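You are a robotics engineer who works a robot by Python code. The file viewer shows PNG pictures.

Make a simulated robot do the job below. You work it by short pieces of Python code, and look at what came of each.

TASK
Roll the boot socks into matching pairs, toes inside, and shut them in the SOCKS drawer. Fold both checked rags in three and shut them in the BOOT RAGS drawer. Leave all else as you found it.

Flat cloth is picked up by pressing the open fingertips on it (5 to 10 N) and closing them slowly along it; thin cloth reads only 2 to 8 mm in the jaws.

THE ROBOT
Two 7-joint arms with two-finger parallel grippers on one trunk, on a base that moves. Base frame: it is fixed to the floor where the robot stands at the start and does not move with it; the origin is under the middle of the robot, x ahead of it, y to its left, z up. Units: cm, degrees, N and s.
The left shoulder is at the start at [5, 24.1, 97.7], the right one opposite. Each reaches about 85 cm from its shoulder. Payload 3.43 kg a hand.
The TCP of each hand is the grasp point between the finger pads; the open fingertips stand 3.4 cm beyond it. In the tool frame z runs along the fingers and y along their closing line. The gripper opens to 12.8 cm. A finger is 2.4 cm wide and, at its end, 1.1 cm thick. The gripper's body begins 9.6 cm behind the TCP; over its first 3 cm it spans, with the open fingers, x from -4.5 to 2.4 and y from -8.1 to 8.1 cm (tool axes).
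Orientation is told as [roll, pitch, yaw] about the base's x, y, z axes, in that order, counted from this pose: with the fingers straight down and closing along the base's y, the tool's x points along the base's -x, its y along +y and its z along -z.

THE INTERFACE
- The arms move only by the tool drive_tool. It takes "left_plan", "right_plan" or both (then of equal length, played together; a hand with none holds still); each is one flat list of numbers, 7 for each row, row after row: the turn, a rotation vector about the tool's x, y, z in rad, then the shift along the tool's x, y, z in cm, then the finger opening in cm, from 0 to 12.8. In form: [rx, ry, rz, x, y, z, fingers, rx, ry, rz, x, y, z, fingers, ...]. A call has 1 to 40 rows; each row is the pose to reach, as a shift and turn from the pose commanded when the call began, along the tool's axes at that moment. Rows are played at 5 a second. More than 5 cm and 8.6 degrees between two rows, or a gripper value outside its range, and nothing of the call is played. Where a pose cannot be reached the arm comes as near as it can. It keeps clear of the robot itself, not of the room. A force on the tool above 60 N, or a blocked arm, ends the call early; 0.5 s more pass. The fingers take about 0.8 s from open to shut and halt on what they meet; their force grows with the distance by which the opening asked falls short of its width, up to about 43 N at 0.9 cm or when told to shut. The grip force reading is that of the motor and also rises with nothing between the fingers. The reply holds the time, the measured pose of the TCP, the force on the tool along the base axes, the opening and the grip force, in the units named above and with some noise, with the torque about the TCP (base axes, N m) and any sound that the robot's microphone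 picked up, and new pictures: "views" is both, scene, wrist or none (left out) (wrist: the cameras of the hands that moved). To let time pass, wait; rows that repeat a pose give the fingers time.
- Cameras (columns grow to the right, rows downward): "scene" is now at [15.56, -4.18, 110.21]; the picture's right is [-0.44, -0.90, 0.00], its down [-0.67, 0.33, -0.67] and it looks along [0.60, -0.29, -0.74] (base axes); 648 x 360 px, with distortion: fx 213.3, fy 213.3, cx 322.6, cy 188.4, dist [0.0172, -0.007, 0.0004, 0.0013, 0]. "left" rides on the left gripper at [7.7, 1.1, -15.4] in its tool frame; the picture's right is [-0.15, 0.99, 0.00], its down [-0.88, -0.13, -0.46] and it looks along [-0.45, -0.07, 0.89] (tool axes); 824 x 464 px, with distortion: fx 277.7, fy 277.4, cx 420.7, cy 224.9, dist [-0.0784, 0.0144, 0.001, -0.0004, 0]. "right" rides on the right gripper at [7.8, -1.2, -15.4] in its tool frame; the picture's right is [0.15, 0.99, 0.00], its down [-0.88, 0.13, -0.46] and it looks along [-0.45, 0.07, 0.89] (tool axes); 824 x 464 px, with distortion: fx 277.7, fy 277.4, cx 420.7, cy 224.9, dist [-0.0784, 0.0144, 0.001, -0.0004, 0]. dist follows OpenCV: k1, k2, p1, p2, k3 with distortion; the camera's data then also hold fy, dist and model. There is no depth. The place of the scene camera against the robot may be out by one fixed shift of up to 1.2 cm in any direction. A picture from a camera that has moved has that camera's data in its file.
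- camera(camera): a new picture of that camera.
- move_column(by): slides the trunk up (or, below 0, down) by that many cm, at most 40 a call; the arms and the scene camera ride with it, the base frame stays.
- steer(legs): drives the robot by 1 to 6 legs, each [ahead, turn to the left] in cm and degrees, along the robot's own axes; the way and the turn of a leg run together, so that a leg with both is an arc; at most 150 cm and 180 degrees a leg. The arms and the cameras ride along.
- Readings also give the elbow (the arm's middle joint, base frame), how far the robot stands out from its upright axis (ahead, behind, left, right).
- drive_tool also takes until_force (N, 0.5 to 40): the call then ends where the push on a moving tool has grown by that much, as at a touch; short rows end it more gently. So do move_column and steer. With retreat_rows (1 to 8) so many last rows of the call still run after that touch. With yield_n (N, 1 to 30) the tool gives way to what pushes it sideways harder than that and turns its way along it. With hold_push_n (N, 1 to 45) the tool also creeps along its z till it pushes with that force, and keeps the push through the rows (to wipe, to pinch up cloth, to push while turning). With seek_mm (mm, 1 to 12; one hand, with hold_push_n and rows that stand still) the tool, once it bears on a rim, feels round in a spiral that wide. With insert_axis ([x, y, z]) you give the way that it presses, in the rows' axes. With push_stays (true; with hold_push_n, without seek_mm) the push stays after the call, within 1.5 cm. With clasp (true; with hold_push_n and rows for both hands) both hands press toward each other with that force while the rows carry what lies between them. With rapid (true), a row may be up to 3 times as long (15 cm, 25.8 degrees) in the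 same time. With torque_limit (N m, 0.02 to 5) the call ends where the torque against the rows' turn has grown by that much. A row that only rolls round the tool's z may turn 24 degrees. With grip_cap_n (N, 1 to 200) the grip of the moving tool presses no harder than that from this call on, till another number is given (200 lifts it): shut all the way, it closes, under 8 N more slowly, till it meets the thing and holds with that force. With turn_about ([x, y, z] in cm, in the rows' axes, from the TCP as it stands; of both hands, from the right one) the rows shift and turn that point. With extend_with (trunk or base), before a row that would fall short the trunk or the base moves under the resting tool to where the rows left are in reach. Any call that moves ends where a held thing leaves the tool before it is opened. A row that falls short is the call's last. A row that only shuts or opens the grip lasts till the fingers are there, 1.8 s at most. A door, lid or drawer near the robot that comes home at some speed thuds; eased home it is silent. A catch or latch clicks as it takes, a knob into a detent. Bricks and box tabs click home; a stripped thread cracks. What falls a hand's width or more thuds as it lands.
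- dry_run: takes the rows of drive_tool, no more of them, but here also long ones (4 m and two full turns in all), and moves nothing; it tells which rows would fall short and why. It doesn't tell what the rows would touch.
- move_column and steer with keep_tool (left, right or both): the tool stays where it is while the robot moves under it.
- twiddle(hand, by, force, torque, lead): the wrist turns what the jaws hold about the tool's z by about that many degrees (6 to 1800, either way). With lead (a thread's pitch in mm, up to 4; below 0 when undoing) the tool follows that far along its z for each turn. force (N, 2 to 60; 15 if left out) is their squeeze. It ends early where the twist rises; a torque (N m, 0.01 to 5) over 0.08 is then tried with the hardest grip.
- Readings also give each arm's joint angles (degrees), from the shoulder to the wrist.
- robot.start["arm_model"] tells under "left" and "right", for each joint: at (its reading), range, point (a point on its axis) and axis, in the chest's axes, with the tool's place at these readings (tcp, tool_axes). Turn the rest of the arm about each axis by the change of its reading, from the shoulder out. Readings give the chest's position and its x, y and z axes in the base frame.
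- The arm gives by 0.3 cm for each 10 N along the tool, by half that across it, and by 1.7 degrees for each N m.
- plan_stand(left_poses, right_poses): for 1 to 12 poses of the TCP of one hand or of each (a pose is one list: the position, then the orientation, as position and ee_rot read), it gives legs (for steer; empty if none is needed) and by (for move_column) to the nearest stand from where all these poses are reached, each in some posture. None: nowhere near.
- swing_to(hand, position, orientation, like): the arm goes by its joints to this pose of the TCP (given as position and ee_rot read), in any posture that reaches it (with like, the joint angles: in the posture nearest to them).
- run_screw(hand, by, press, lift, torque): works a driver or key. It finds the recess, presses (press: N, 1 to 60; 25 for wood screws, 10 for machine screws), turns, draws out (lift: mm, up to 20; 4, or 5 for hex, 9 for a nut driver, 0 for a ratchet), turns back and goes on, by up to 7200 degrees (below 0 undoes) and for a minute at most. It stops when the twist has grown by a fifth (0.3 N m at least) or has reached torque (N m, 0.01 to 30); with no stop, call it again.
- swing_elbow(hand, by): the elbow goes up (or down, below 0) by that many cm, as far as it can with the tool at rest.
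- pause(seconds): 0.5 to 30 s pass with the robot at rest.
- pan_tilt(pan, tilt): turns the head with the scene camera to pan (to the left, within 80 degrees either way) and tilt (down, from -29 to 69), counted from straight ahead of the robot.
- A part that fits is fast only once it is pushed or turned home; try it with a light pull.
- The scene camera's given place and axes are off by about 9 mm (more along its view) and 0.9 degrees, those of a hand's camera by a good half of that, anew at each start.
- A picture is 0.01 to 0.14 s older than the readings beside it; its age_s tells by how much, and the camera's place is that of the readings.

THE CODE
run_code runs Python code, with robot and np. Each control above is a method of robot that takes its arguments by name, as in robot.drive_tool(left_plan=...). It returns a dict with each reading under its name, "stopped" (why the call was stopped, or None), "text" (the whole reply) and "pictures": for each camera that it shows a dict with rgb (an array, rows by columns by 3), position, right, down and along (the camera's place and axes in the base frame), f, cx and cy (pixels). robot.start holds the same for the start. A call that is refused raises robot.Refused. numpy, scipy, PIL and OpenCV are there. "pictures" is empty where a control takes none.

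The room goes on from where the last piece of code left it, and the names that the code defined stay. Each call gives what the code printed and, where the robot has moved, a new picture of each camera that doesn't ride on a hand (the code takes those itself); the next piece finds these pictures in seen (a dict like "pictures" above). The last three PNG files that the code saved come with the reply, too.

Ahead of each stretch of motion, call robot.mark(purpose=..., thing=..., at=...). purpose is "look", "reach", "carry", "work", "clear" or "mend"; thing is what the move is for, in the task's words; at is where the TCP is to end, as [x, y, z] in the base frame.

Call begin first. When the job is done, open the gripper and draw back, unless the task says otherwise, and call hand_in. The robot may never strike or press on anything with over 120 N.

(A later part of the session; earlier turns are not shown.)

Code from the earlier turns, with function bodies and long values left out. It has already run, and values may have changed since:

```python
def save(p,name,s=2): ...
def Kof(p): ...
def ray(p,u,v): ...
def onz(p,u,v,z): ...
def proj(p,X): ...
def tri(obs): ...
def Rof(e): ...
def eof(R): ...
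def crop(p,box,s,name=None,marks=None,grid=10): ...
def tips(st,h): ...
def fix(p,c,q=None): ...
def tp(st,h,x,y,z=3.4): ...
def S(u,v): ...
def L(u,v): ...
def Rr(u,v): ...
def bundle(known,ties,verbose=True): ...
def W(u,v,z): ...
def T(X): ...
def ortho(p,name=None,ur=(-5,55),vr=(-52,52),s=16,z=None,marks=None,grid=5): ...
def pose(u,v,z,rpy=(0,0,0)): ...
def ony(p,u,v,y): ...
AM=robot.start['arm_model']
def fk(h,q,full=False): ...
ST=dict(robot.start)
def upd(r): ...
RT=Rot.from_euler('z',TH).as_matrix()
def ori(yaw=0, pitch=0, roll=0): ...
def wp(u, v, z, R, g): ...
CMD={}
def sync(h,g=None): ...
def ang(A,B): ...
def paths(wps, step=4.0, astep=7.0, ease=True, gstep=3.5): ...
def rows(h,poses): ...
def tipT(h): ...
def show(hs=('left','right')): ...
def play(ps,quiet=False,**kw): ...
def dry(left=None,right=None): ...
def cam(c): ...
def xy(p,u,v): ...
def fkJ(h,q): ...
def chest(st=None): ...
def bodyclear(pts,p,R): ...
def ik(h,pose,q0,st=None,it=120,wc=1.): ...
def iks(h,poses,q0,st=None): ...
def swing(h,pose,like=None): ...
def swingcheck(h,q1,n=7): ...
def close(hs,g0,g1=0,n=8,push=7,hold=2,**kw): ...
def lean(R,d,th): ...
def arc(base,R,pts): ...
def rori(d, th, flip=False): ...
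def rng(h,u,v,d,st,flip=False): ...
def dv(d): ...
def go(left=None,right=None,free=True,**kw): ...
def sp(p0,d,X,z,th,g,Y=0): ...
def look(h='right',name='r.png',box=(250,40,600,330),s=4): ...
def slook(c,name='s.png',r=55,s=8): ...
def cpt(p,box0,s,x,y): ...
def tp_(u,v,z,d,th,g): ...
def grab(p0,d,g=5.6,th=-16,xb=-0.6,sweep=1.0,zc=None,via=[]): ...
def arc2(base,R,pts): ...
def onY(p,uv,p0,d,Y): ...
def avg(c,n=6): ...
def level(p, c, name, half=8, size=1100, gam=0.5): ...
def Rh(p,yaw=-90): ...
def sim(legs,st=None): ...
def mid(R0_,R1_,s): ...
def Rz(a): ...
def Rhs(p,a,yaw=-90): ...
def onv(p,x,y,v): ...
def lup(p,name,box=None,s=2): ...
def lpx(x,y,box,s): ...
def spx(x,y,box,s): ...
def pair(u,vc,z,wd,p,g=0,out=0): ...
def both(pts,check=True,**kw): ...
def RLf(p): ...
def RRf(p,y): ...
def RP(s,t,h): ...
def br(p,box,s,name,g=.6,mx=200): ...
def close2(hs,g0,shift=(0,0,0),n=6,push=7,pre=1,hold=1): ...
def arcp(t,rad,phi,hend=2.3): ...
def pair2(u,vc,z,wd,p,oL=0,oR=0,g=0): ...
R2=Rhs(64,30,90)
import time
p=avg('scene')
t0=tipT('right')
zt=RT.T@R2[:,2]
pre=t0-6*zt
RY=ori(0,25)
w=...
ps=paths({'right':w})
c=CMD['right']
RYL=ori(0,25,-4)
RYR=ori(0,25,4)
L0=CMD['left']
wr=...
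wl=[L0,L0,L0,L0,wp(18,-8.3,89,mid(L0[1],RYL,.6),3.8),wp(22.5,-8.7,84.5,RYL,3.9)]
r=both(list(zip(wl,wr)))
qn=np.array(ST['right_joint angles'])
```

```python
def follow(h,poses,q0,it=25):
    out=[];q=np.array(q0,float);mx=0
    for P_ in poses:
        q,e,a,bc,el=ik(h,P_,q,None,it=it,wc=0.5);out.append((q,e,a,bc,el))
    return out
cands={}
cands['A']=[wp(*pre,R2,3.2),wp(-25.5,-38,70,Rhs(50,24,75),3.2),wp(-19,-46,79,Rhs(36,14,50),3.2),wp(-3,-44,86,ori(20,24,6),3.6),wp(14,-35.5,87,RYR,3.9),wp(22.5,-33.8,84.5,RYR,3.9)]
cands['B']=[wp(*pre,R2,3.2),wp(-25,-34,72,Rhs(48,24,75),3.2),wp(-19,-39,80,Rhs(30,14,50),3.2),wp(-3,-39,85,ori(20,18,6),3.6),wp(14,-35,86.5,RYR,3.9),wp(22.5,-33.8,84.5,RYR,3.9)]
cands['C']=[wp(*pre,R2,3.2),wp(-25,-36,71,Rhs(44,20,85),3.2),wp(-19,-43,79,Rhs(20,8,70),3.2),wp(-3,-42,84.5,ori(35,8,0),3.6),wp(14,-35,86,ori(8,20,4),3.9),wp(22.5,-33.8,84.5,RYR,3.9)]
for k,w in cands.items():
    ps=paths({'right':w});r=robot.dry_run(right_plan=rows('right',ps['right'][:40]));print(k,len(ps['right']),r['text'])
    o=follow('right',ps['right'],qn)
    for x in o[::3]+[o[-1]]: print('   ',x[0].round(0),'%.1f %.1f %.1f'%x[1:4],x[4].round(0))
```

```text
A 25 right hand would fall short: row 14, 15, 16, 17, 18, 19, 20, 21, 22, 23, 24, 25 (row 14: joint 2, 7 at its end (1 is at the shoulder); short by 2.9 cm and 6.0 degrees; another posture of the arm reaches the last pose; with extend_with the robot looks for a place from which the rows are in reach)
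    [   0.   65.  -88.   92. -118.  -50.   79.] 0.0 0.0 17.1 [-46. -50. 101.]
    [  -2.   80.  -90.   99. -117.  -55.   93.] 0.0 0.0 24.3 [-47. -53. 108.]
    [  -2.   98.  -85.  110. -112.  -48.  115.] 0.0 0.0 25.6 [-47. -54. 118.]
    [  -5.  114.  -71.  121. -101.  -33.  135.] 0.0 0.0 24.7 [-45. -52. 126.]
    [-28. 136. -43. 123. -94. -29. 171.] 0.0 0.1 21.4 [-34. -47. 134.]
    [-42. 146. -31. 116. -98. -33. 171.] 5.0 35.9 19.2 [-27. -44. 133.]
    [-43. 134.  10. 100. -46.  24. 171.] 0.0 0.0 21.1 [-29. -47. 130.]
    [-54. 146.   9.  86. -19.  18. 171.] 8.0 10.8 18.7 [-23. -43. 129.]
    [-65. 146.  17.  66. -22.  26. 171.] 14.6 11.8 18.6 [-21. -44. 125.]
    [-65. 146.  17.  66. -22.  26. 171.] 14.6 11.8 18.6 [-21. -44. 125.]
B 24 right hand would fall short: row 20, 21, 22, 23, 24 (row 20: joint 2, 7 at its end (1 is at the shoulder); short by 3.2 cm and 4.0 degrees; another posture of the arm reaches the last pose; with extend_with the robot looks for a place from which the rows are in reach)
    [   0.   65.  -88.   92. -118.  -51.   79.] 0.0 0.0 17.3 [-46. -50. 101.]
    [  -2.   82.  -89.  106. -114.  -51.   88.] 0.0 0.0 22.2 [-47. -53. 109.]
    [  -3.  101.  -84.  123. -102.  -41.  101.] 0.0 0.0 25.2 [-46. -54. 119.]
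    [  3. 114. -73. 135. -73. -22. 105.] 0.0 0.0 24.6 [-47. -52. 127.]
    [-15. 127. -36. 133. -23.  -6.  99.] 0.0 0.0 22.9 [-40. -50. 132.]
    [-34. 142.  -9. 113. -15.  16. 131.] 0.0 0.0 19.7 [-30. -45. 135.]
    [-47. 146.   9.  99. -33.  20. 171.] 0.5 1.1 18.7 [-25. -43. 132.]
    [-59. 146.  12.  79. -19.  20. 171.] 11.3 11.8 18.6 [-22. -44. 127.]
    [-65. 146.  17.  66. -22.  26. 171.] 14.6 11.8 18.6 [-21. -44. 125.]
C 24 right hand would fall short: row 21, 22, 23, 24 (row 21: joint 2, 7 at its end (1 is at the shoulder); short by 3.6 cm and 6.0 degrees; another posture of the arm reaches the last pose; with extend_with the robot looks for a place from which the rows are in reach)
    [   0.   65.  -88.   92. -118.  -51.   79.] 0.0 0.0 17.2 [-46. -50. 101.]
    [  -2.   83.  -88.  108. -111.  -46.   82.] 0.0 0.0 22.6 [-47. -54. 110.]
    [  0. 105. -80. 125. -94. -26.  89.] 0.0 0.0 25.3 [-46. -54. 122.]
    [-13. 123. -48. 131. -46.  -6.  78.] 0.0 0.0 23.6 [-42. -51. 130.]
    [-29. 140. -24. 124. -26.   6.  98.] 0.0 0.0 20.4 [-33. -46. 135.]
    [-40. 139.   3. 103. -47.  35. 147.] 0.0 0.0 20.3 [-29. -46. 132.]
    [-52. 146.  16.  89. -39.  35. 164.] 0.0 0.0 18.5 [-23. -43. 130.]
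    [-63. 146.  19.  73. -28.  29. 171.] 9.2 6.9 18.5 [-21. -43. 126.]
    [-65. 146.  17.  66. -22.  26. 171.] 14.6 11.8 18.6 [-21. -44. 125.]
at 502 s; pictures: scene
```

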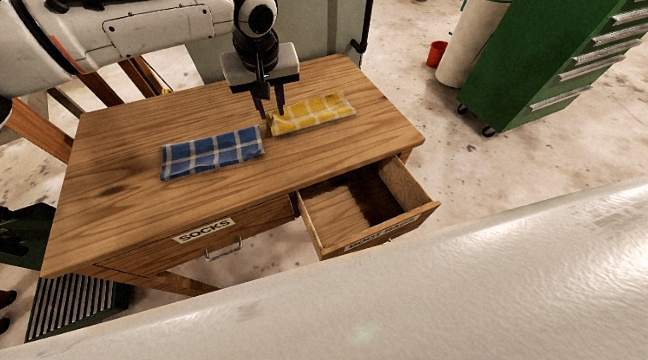

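```python
def handpts(pose):
    p_,R,g=pose;P_=[]
    for s in(-1,1):
        for x in(-1.2,1.2):
            for z in(3.4,0,-5): P_.append([x,s*(g/2+1.2+(0 if z>0 else 0.8)),z])
        for x in(-4.5,2.6):
            for z in(-9.6,-16): P_.append([x,s*8.6,z]);P_.append([x,s*4,z])
        P_+= [[10,s*3,-13.5],[10,s*3,-18]]
    return np.array([T(p_+R@np.array(a)) for a in P_])
BOX=[((-18.6,0),(-42.3,-5.8),(58,76.8)),((0,55),(-48.6,48.6),(0,80.5))]
def clr(pose,boxes=BOX):
    X=handpts(pose);m=99
    for b in boxes:
        lo=np.array([x[0] for x in b]);hi=np.array([x[1] for x in b])
        m=min(m,np.linalg.norm(np.maximum(0,np.maximum(lo-X,X-hi)),axis=1).min())
    return m
rng=np.random.default_rng(1);res=[];t_=time.time()
while time.time()-t_<45:
    a=(rng.uniform(-28,-22),rng.uniform(-46,-32),rng.uniform(62,72),rng.uniform(10,55),rng.uniform(-10,25),rng.uniform(30,90))
    b=(rng.uniform(-24,-8),rng.uniform(-54,-36),rng.uniform(68,82),rng.uniform(-10,40),rng.uniform(-15,15),rng.uniform(0,70))
    c_=(rng.uniform(-8,2),rng.uniform(-50,-36),rng.uniform(83,87),rng.uniform(0,30),rng.uniform(-10,10),rng.uniform(0,35))
    mk=lambda x,g:wp(x[0],x[1],x[2],Rhs(x[3],x[4] if abs(x[4])>.1 else .1,x[5]),g)
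    try:
        w=[wp(*pre,R2,3.2),mk(a,3.2),mk(b,3.2),mk(c_,3.6),wp(14,-35,86,ori(3,22,4),3.9),wp(22.5,-33.8,84.5,RYR,3.9)]
        ps=paths({'right':w})['right']
    except Exception as e: continue
    cl=min(clr(x) for x in ps[3:])
    if cl<2.3: continue
    o=follow('right',ps,qn,it=18)
    Q=np.array([x[0] for x in o]);err=max(x[1] for x in o)
    if Q[-1,1]<90 and err<0.5: res.append((Q[:,1].max(),len(ps),cl,a,b,c_,w,Q))
print(len(res))
res.sort(key=lambda x:x[0]+1.5*x[1])
for x in res[:6]:
    r=robot.dry_run(right_plan=rows('right',paths({'right':x[6]})['right'][:40]))
    print(round(x[0]),x[1],round(x[2],1),np.round(x[3]),np.round(x[4]),np.round(x[5]),x[7][-1].round(0),r['text'][:150])
```

```text
31
92 30 2.7 [-24. -39.  63.  49.  10.  74.] [-14. -53.  70.  -4.   1.  31.] [  2. -46.  84.   5.   2.   4.] [ 66.  28. -52.  58.  56. -74.  13.] every row is in reach
94 29 2.6 [-27. -35.  64.  39.  -4.  79.] [-18. -51.  72.   6.  -5.  46.] [ -7. -39.  85.   5.  -2.  18.] [ 66.  28. -52.  58.  57. -74.  13.] every row is in reach
95 29 2.4 [-23. -43.  62.  39.  23.  87.] [-13. -49.  71.  29.  -2.  40.] [  2. -46.  86.  11.  -2.  31.] [ 63.  26. -46.  58.  52. -76.  11.] right hand would fall short: row 27, 28, 29 (row 27: joint 1, 2 at its end (1 is at the shoulder); short by 1.6 cm and 1.0 degrees; another posture of
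95 32 3.1 [-27. -36.  65.  26.  12.  72.] [-20. -49.  73. -10. -11.  34.] [ -4. -49.  86.   2.   0.  22.] [ 67.  29. -55.  58.  58. -73.  14.] every row is in reach
99 30 2.8 [-24. -43.  70.  11.  -2.  68.] [-22. -46.  72.   3.  -8.  68.] [ -5. -48.  87.   5.   5.  23.] [ 64.  26. -47.  58.  52. -76.  12.] every row is in reach
99 30 2.9 [-26. -38.  63.  36.  -6.  72.] [-21. -46.  81.  -0. -11.  51.] [ -2. -38.  84.  29.   3.  33.] [ 63.  26. -45.  58.  51. -76.  11.] every row is in reach
at 502 s; pictures: scene
```

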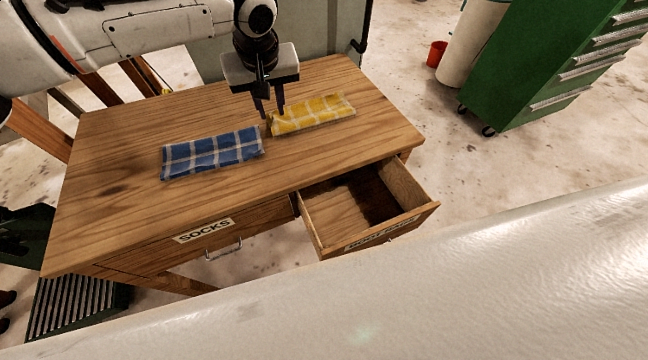

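```python
print('chest castors',T(onz(p,461,114,0)).round(0),T(onz(p,488,136,0)).round(0))
wr=res[1][6]
L0=CMD['left']
wl=[L0,L0,L0,L0,wp(18,-8.3,89,mid(L0[1],RYL,.6),3.8),wp(22.5,-8.7,84.5,RYL,3.9)]
robot.mark(purpose='reach',thing='yellow checked rag',at=[float(x) for x in wr[-1][0]])
r=both(list(zip(wl,wr)))
if r is not None:
    pl=avg('left',3);pr=avg('right',3)
    ortho(pl,'a.png',ur=(12,36),vr=(-20,2),s=36,z=80.5,grid=2);ortho(pr,'b.png',ur=(12,36),vr=(-44,-22),s=36,z=80.5,grid=2)
```

```text
chest castors [  65. -174.   -0.] [  35. -175.    0.]
rows 29 stopped None ["left joints allow a turn about the tool's z of: [240.0, -110.0]", "right joints allow a turn about the tool's z of: [200.0, -190.0]"]
left tip [22.46 -8.74 84.5 ] err 0.05 0.2 F [0.5, -2.0, 3.3] g 4.0 0.0 q [86.0, -0.6, -97.8, 51.3, 70.4, -66.8, 67.1] elb [ -5.  18. 113.]
right tip [ 21.86 -33.58  84.32] err 0.65 1.0 F [-1.3, 0.8, 0.9] g 3.86 0.1 q [62.0, 25.9, -43.4, 59.1, 50.8, -77.5, 10.6] elb [-19. -39. 104.]
at 508 s; pictures: scene, a.png, b.png
```

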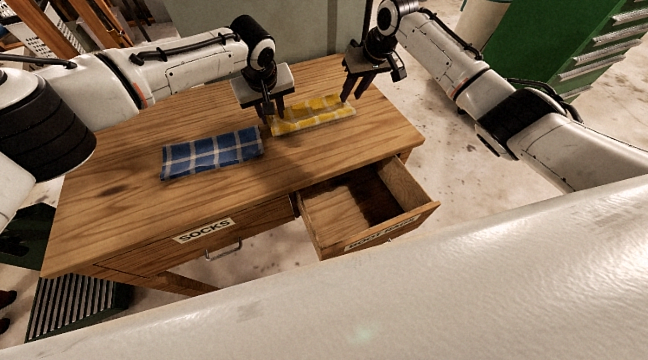

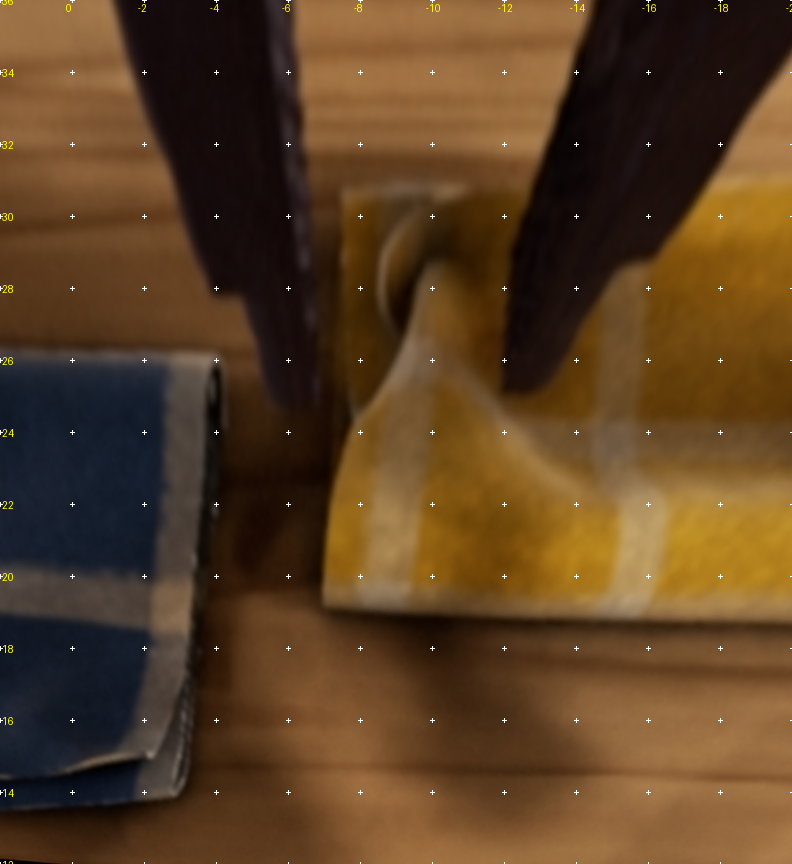

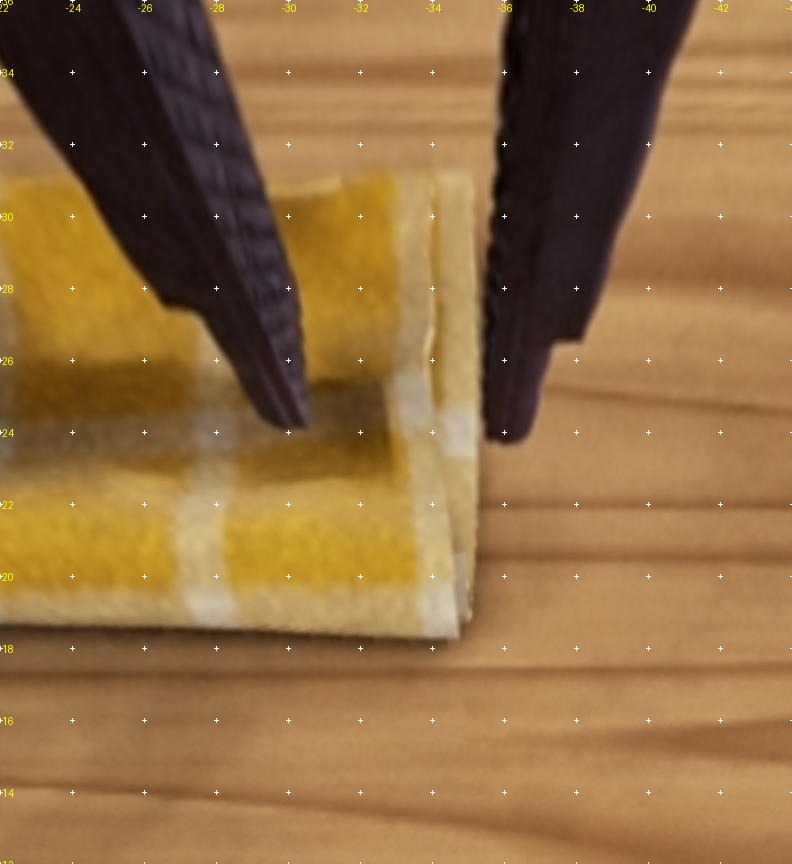

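```python
robot.mark(purpose='reach',thing='yellow checked rag',at=[float(x) for x in wp(24.2,-33.8,81,RYR,4.2)[0]])
r=both([(wp(24.0,-8.8,81.05,RYL,4.2),wp(24.2,-33.8,81.05,RYR,4.2))],step=1.6)
r=close2(['left','right'],4.2,{'left':(0,-1.8,0),'right':(0,1.8,0)},n=8,push=7,pre=2,hold=2)
pl=look('left','a.png',(280,60,600,320),4);pr=look('right','b.png',(250,60,570,320),4)
```

```text
rows 4 stopped None ["left joints allow a turn about the tool's z of: [230.0, -110.0]", "right joints allow a turn about the tool's z of: [200.0, -180.0]"]
left tip [23.89 -8.83 81.12] err 0.13 0.1 F [-1.7, -1.3, 1.1] g 4.0 0.1 q [81.9, -4.2, -97.7, 41.8, 69.6, -62.8, 62.4] elb [ -6.  16. 111.]
right tip [ 23.57 -33.53  80.89] err 0.67 0.9 F [-1.0, 0.3, -0.4] g 4.16 0.0 q [62.3, 21.8, -44.0, 49.2, 49.8, -71.4, 6.5] elb [-18. -37. 103.]
rows 12 stopped None ["left joints allow a turn about the tool's z of: [230.0, -110.0]", "right joints allow a turn about the tool's z of: [190.0, -180.0]"]
left tip [ 24.31 -10.54  80.77] err 0.42 0.3 F [-0.3, 0.0, 7.0] g 0.32 43.1 q [80.4, -10.6, -96.5, 31.0, 70.1, -61.6, 57.9] elb [ -7.  13. 110.]
right tip [ 24.01 -31.75  80.72] err 0.44 0.6 F [0.3, -3.1, 8.2] g 0.27 43.2 q [62.2, 19.9, -44.4, 49.0, 48.4, -70.7, 8.1] elb [-17. -36. 103.]
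at 512 s; pictures: scene, a.png, b.png
```

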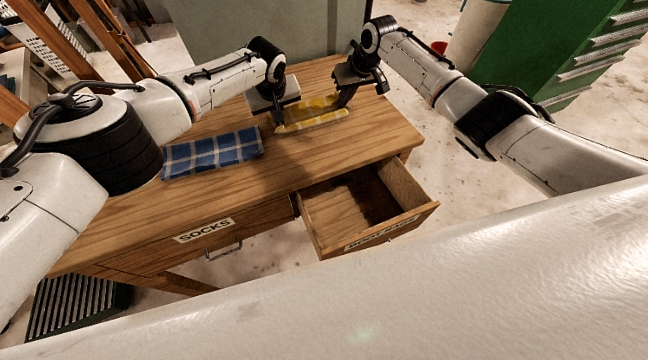

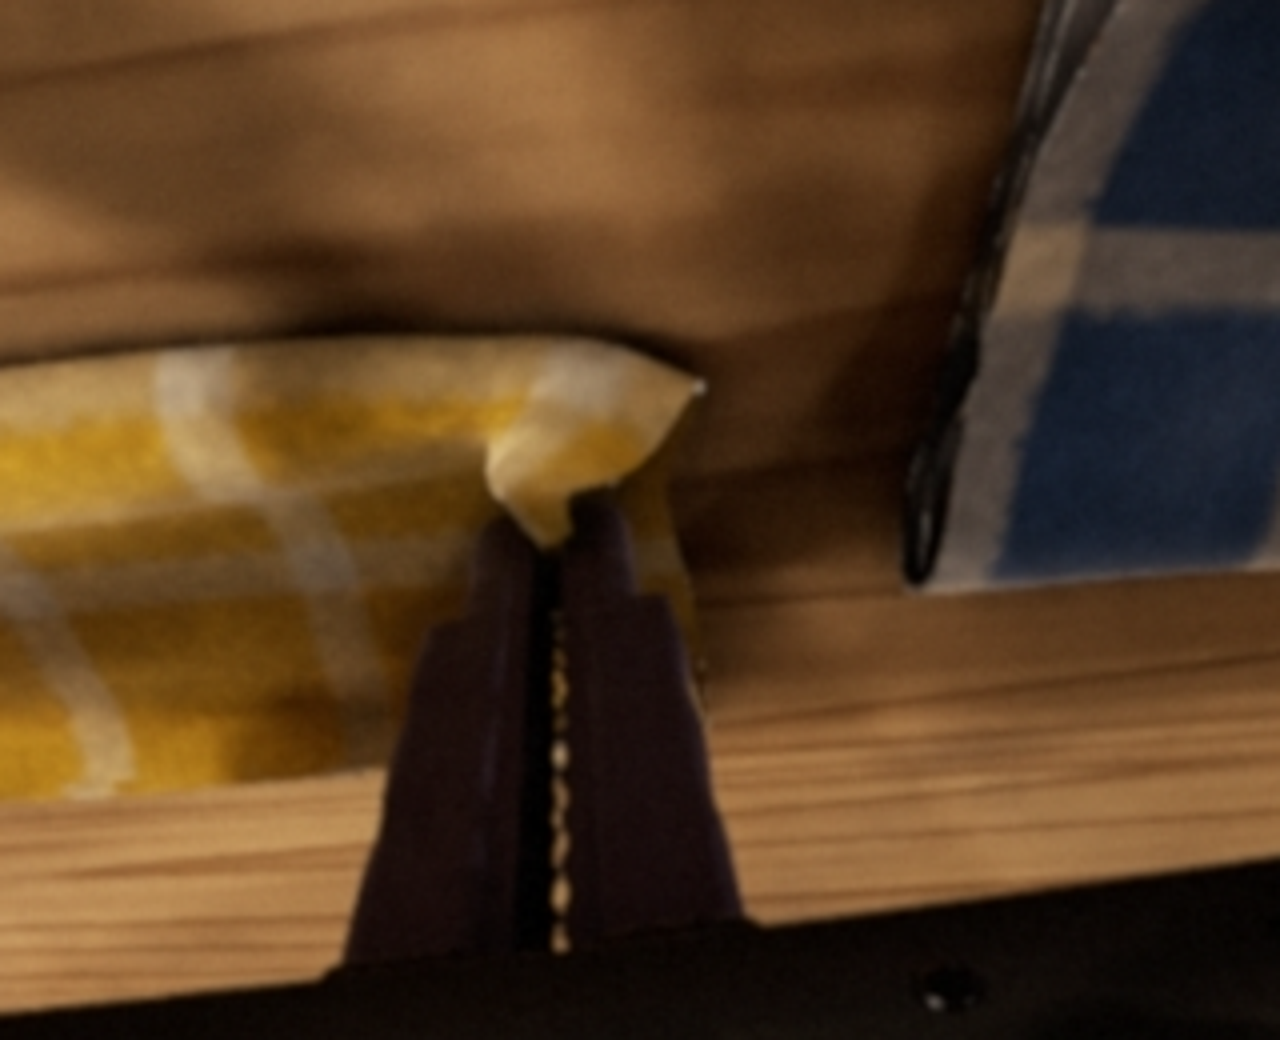

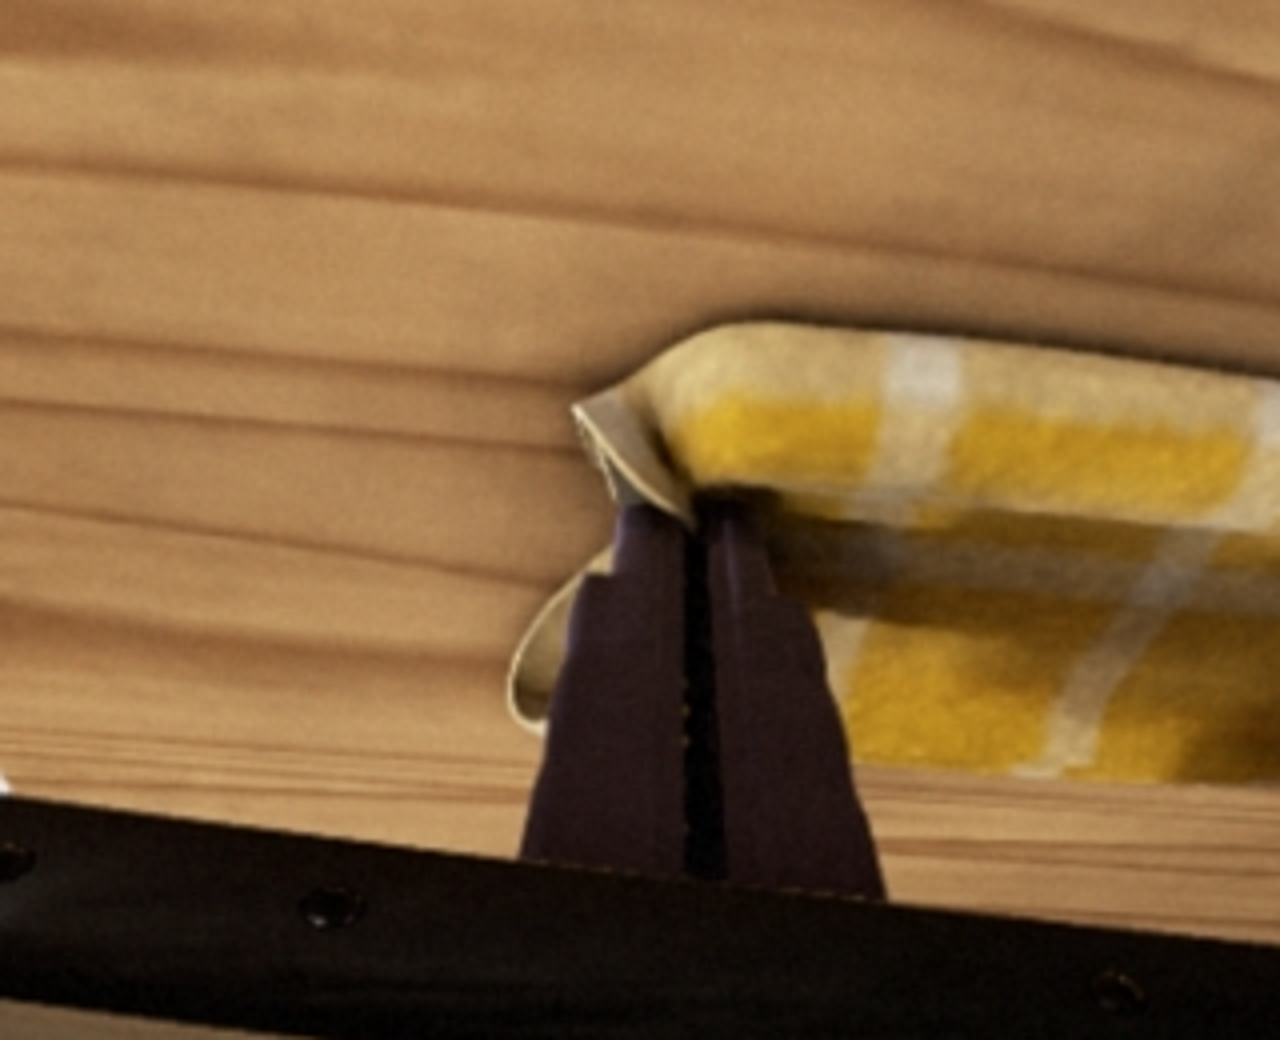

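```python
pl=avg('left',6);pr=avg('right',6);p=avg('scene',6)
br(pl,(370,130,500,270),8,'a.png');br(pr,(350,120,490,270),8,'b.png');br(p,(255,70,375,150),10,'c.png')
```

```text
at 512 s; pictures: a.png, b.png, c.png
```

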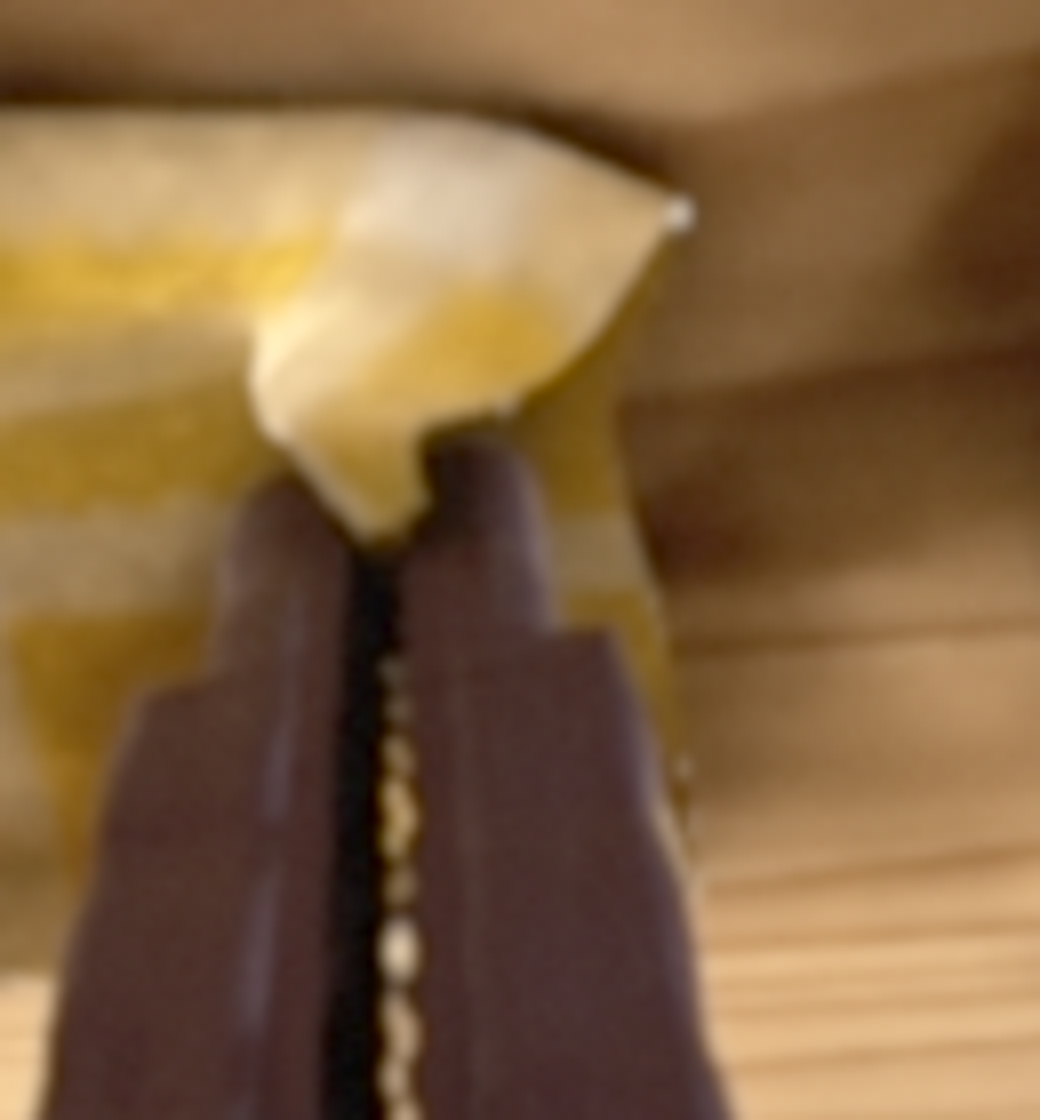

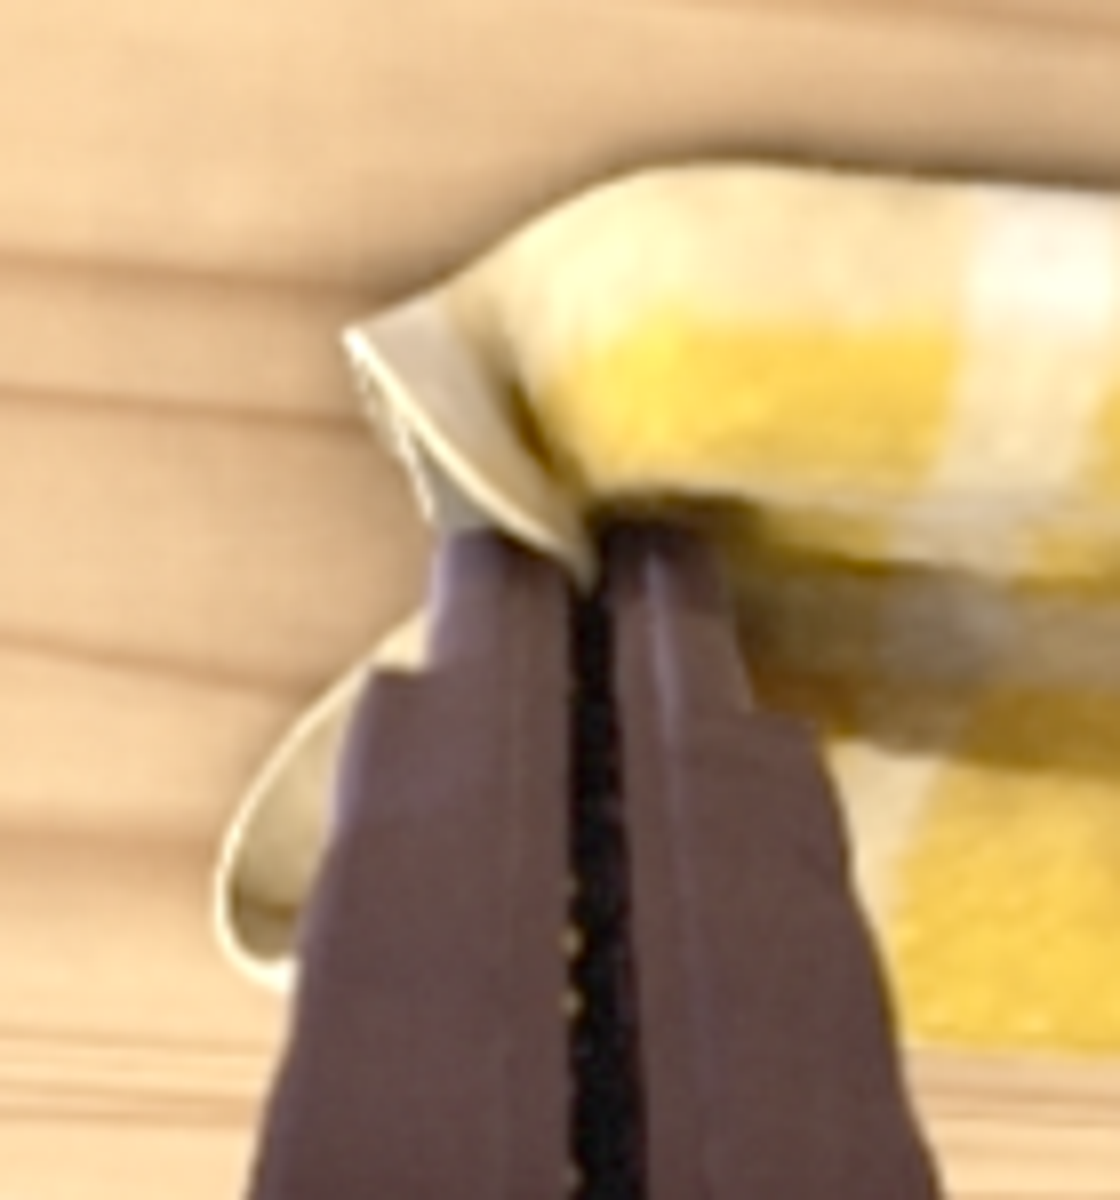

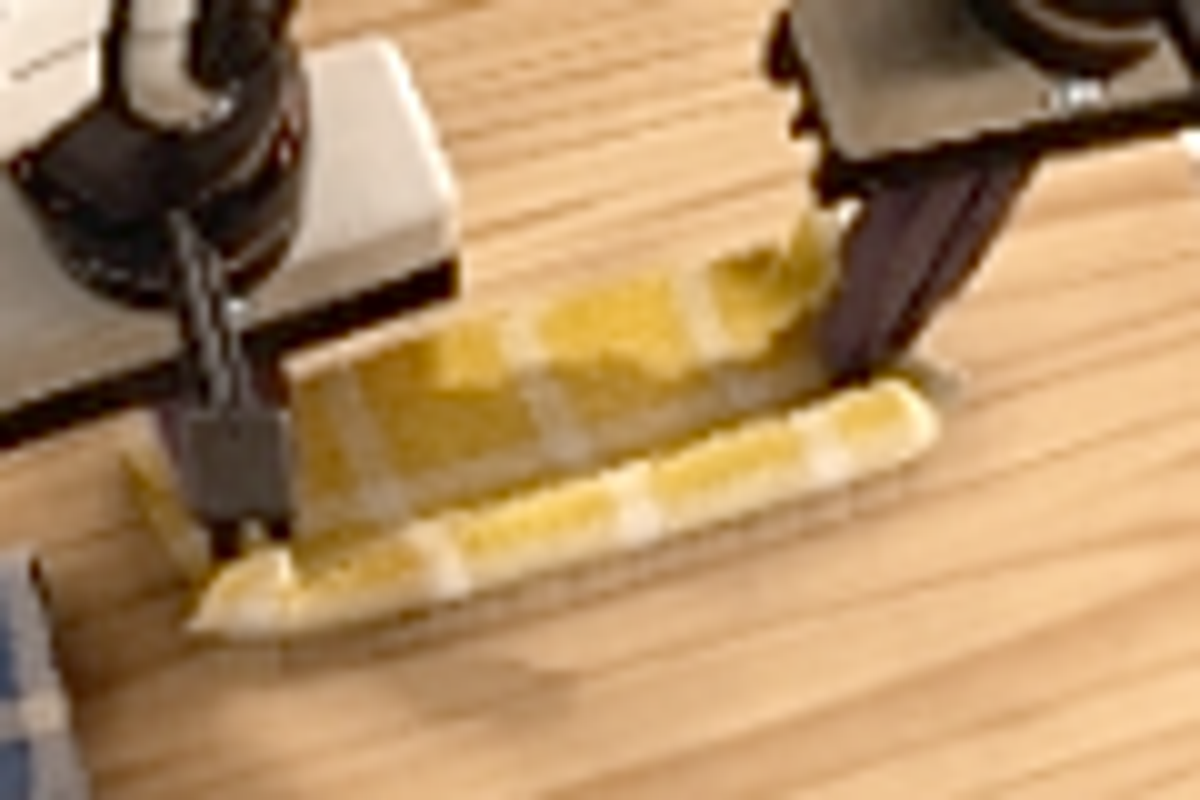

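```python
robot.mark(purpose='carry',thing='yellow checked rag',at=[float(x) for x in wp(24,-31.8,83.3,RYR,0)[0]])
r=both([(wp(24.0,-10.5,83.3,RYL,0),wp(24.0,-31.8,83.3,RYR,0))],step=1.2)
pl=avg('left',4);pr=avg('right',4);p=avg('scene',4)
br(pl,(130,100,520,290),4,'a.png');br(pr,(330,100,720,290),4,'b.png');br(p,(255,70,375,150),10,'c.png')
```

```text
rows 4 stopped None ["left joints allow a turn about the tool's z of: [230.0, -110.0]", "right joints allow a turn about the tool's z of: [200.0, -190.0]"]
left tip [ 24.03 -10.62  82.89] err 0.42 0.5 F [-0.3, -2.4, 0.3] g 0.32 43.1 q [82.7, -8.1, -95.3, 36.4, 70.1, -64.2, 59.7] elb [ -7.  14. 112.]
right tip [ 23.95 -31.72  82.65] err 0.64 0.6 F [1.3, 0.5, -0.6] g 0.24 43.0 q [63.7, 20.3, -44.3, 50.9, 48.1, -74.0, 9.6] elb [-17. -37. 104.]
at 513 s; pictures: scene, a.png, b.png, c.png
```

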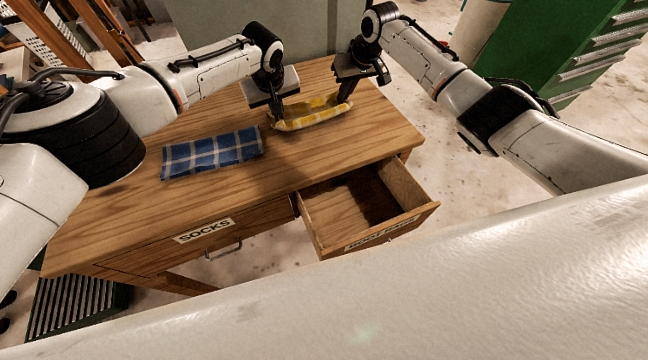

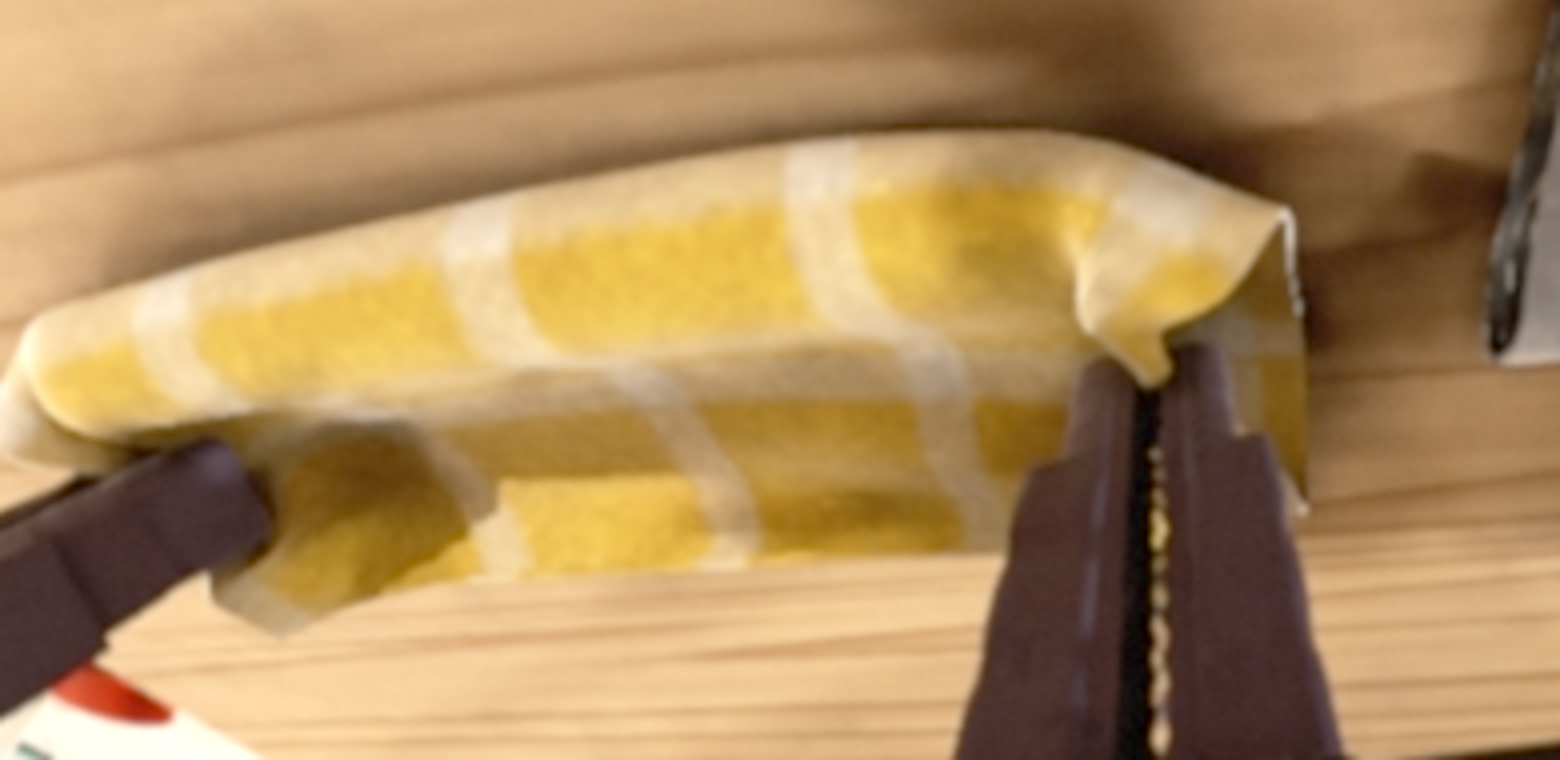

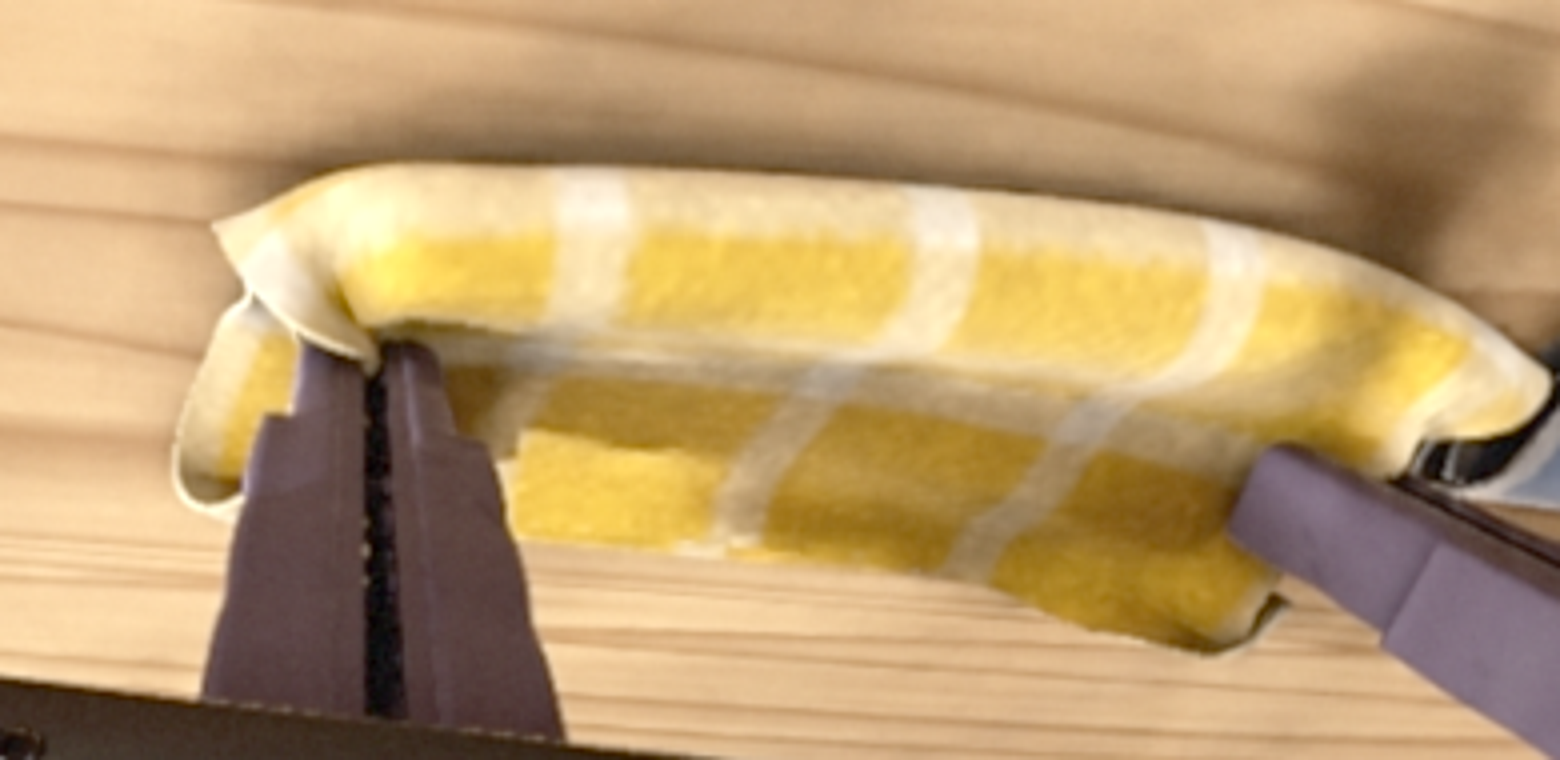

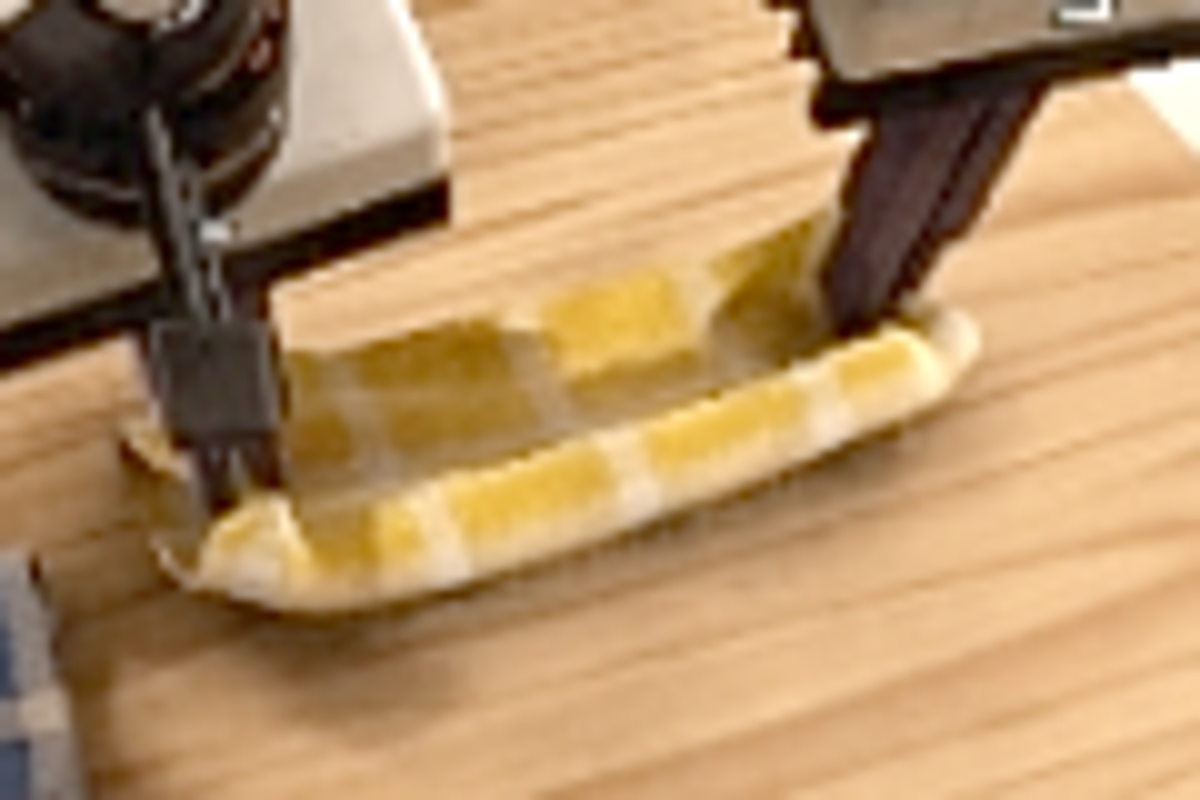

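```python
robot.mark(purpose='carry',thing='yellow checked rag',at=[float(x) for x in wp(23.5,-31.9,87,RYR,0)[0]])
r=both([(wp(23.5,-10.4,87,RYL,0),wp(23.5,-31.9,87.2,RYR,0))],step=1.3)
pl=avg('left',4);pr=avg('right',4);p=avg('scene',4)
br(pl,(130,100,520,290),4,'a.png');br(pr,(330,100,720,290),4,'b.png');br(p,(255,60,375,140),10,'c.png')
```

```text
rows 5 stopped None ["left joints allow a turn about the tool's z of: [230.0, -110.0]", "right joints allow a turn about the tool's z of: [200.0, -190.0]"]
left tip [ 23.5  -10.49  86.56] err 0.44 0.6 F [-0.6, -3.6, 2.3] g 0.35 42.6 q [86.2, -5.3, -93.5, 42.8, 70.3, -68.5, 61.9] elb [ -6.  15. 114.]
right tip [ 23.49 -31.81  86.59] err 0.61 0.5 F [0.8, 1.4, 0.1] g 0.24 43.0 q [65.7, 21.9, -43.2, 55.4, 48.7, -79.2, 11.2] elb [-17. -37. 105.]
at 514 s; pictures: scene, a.png, b.png, c.png
```

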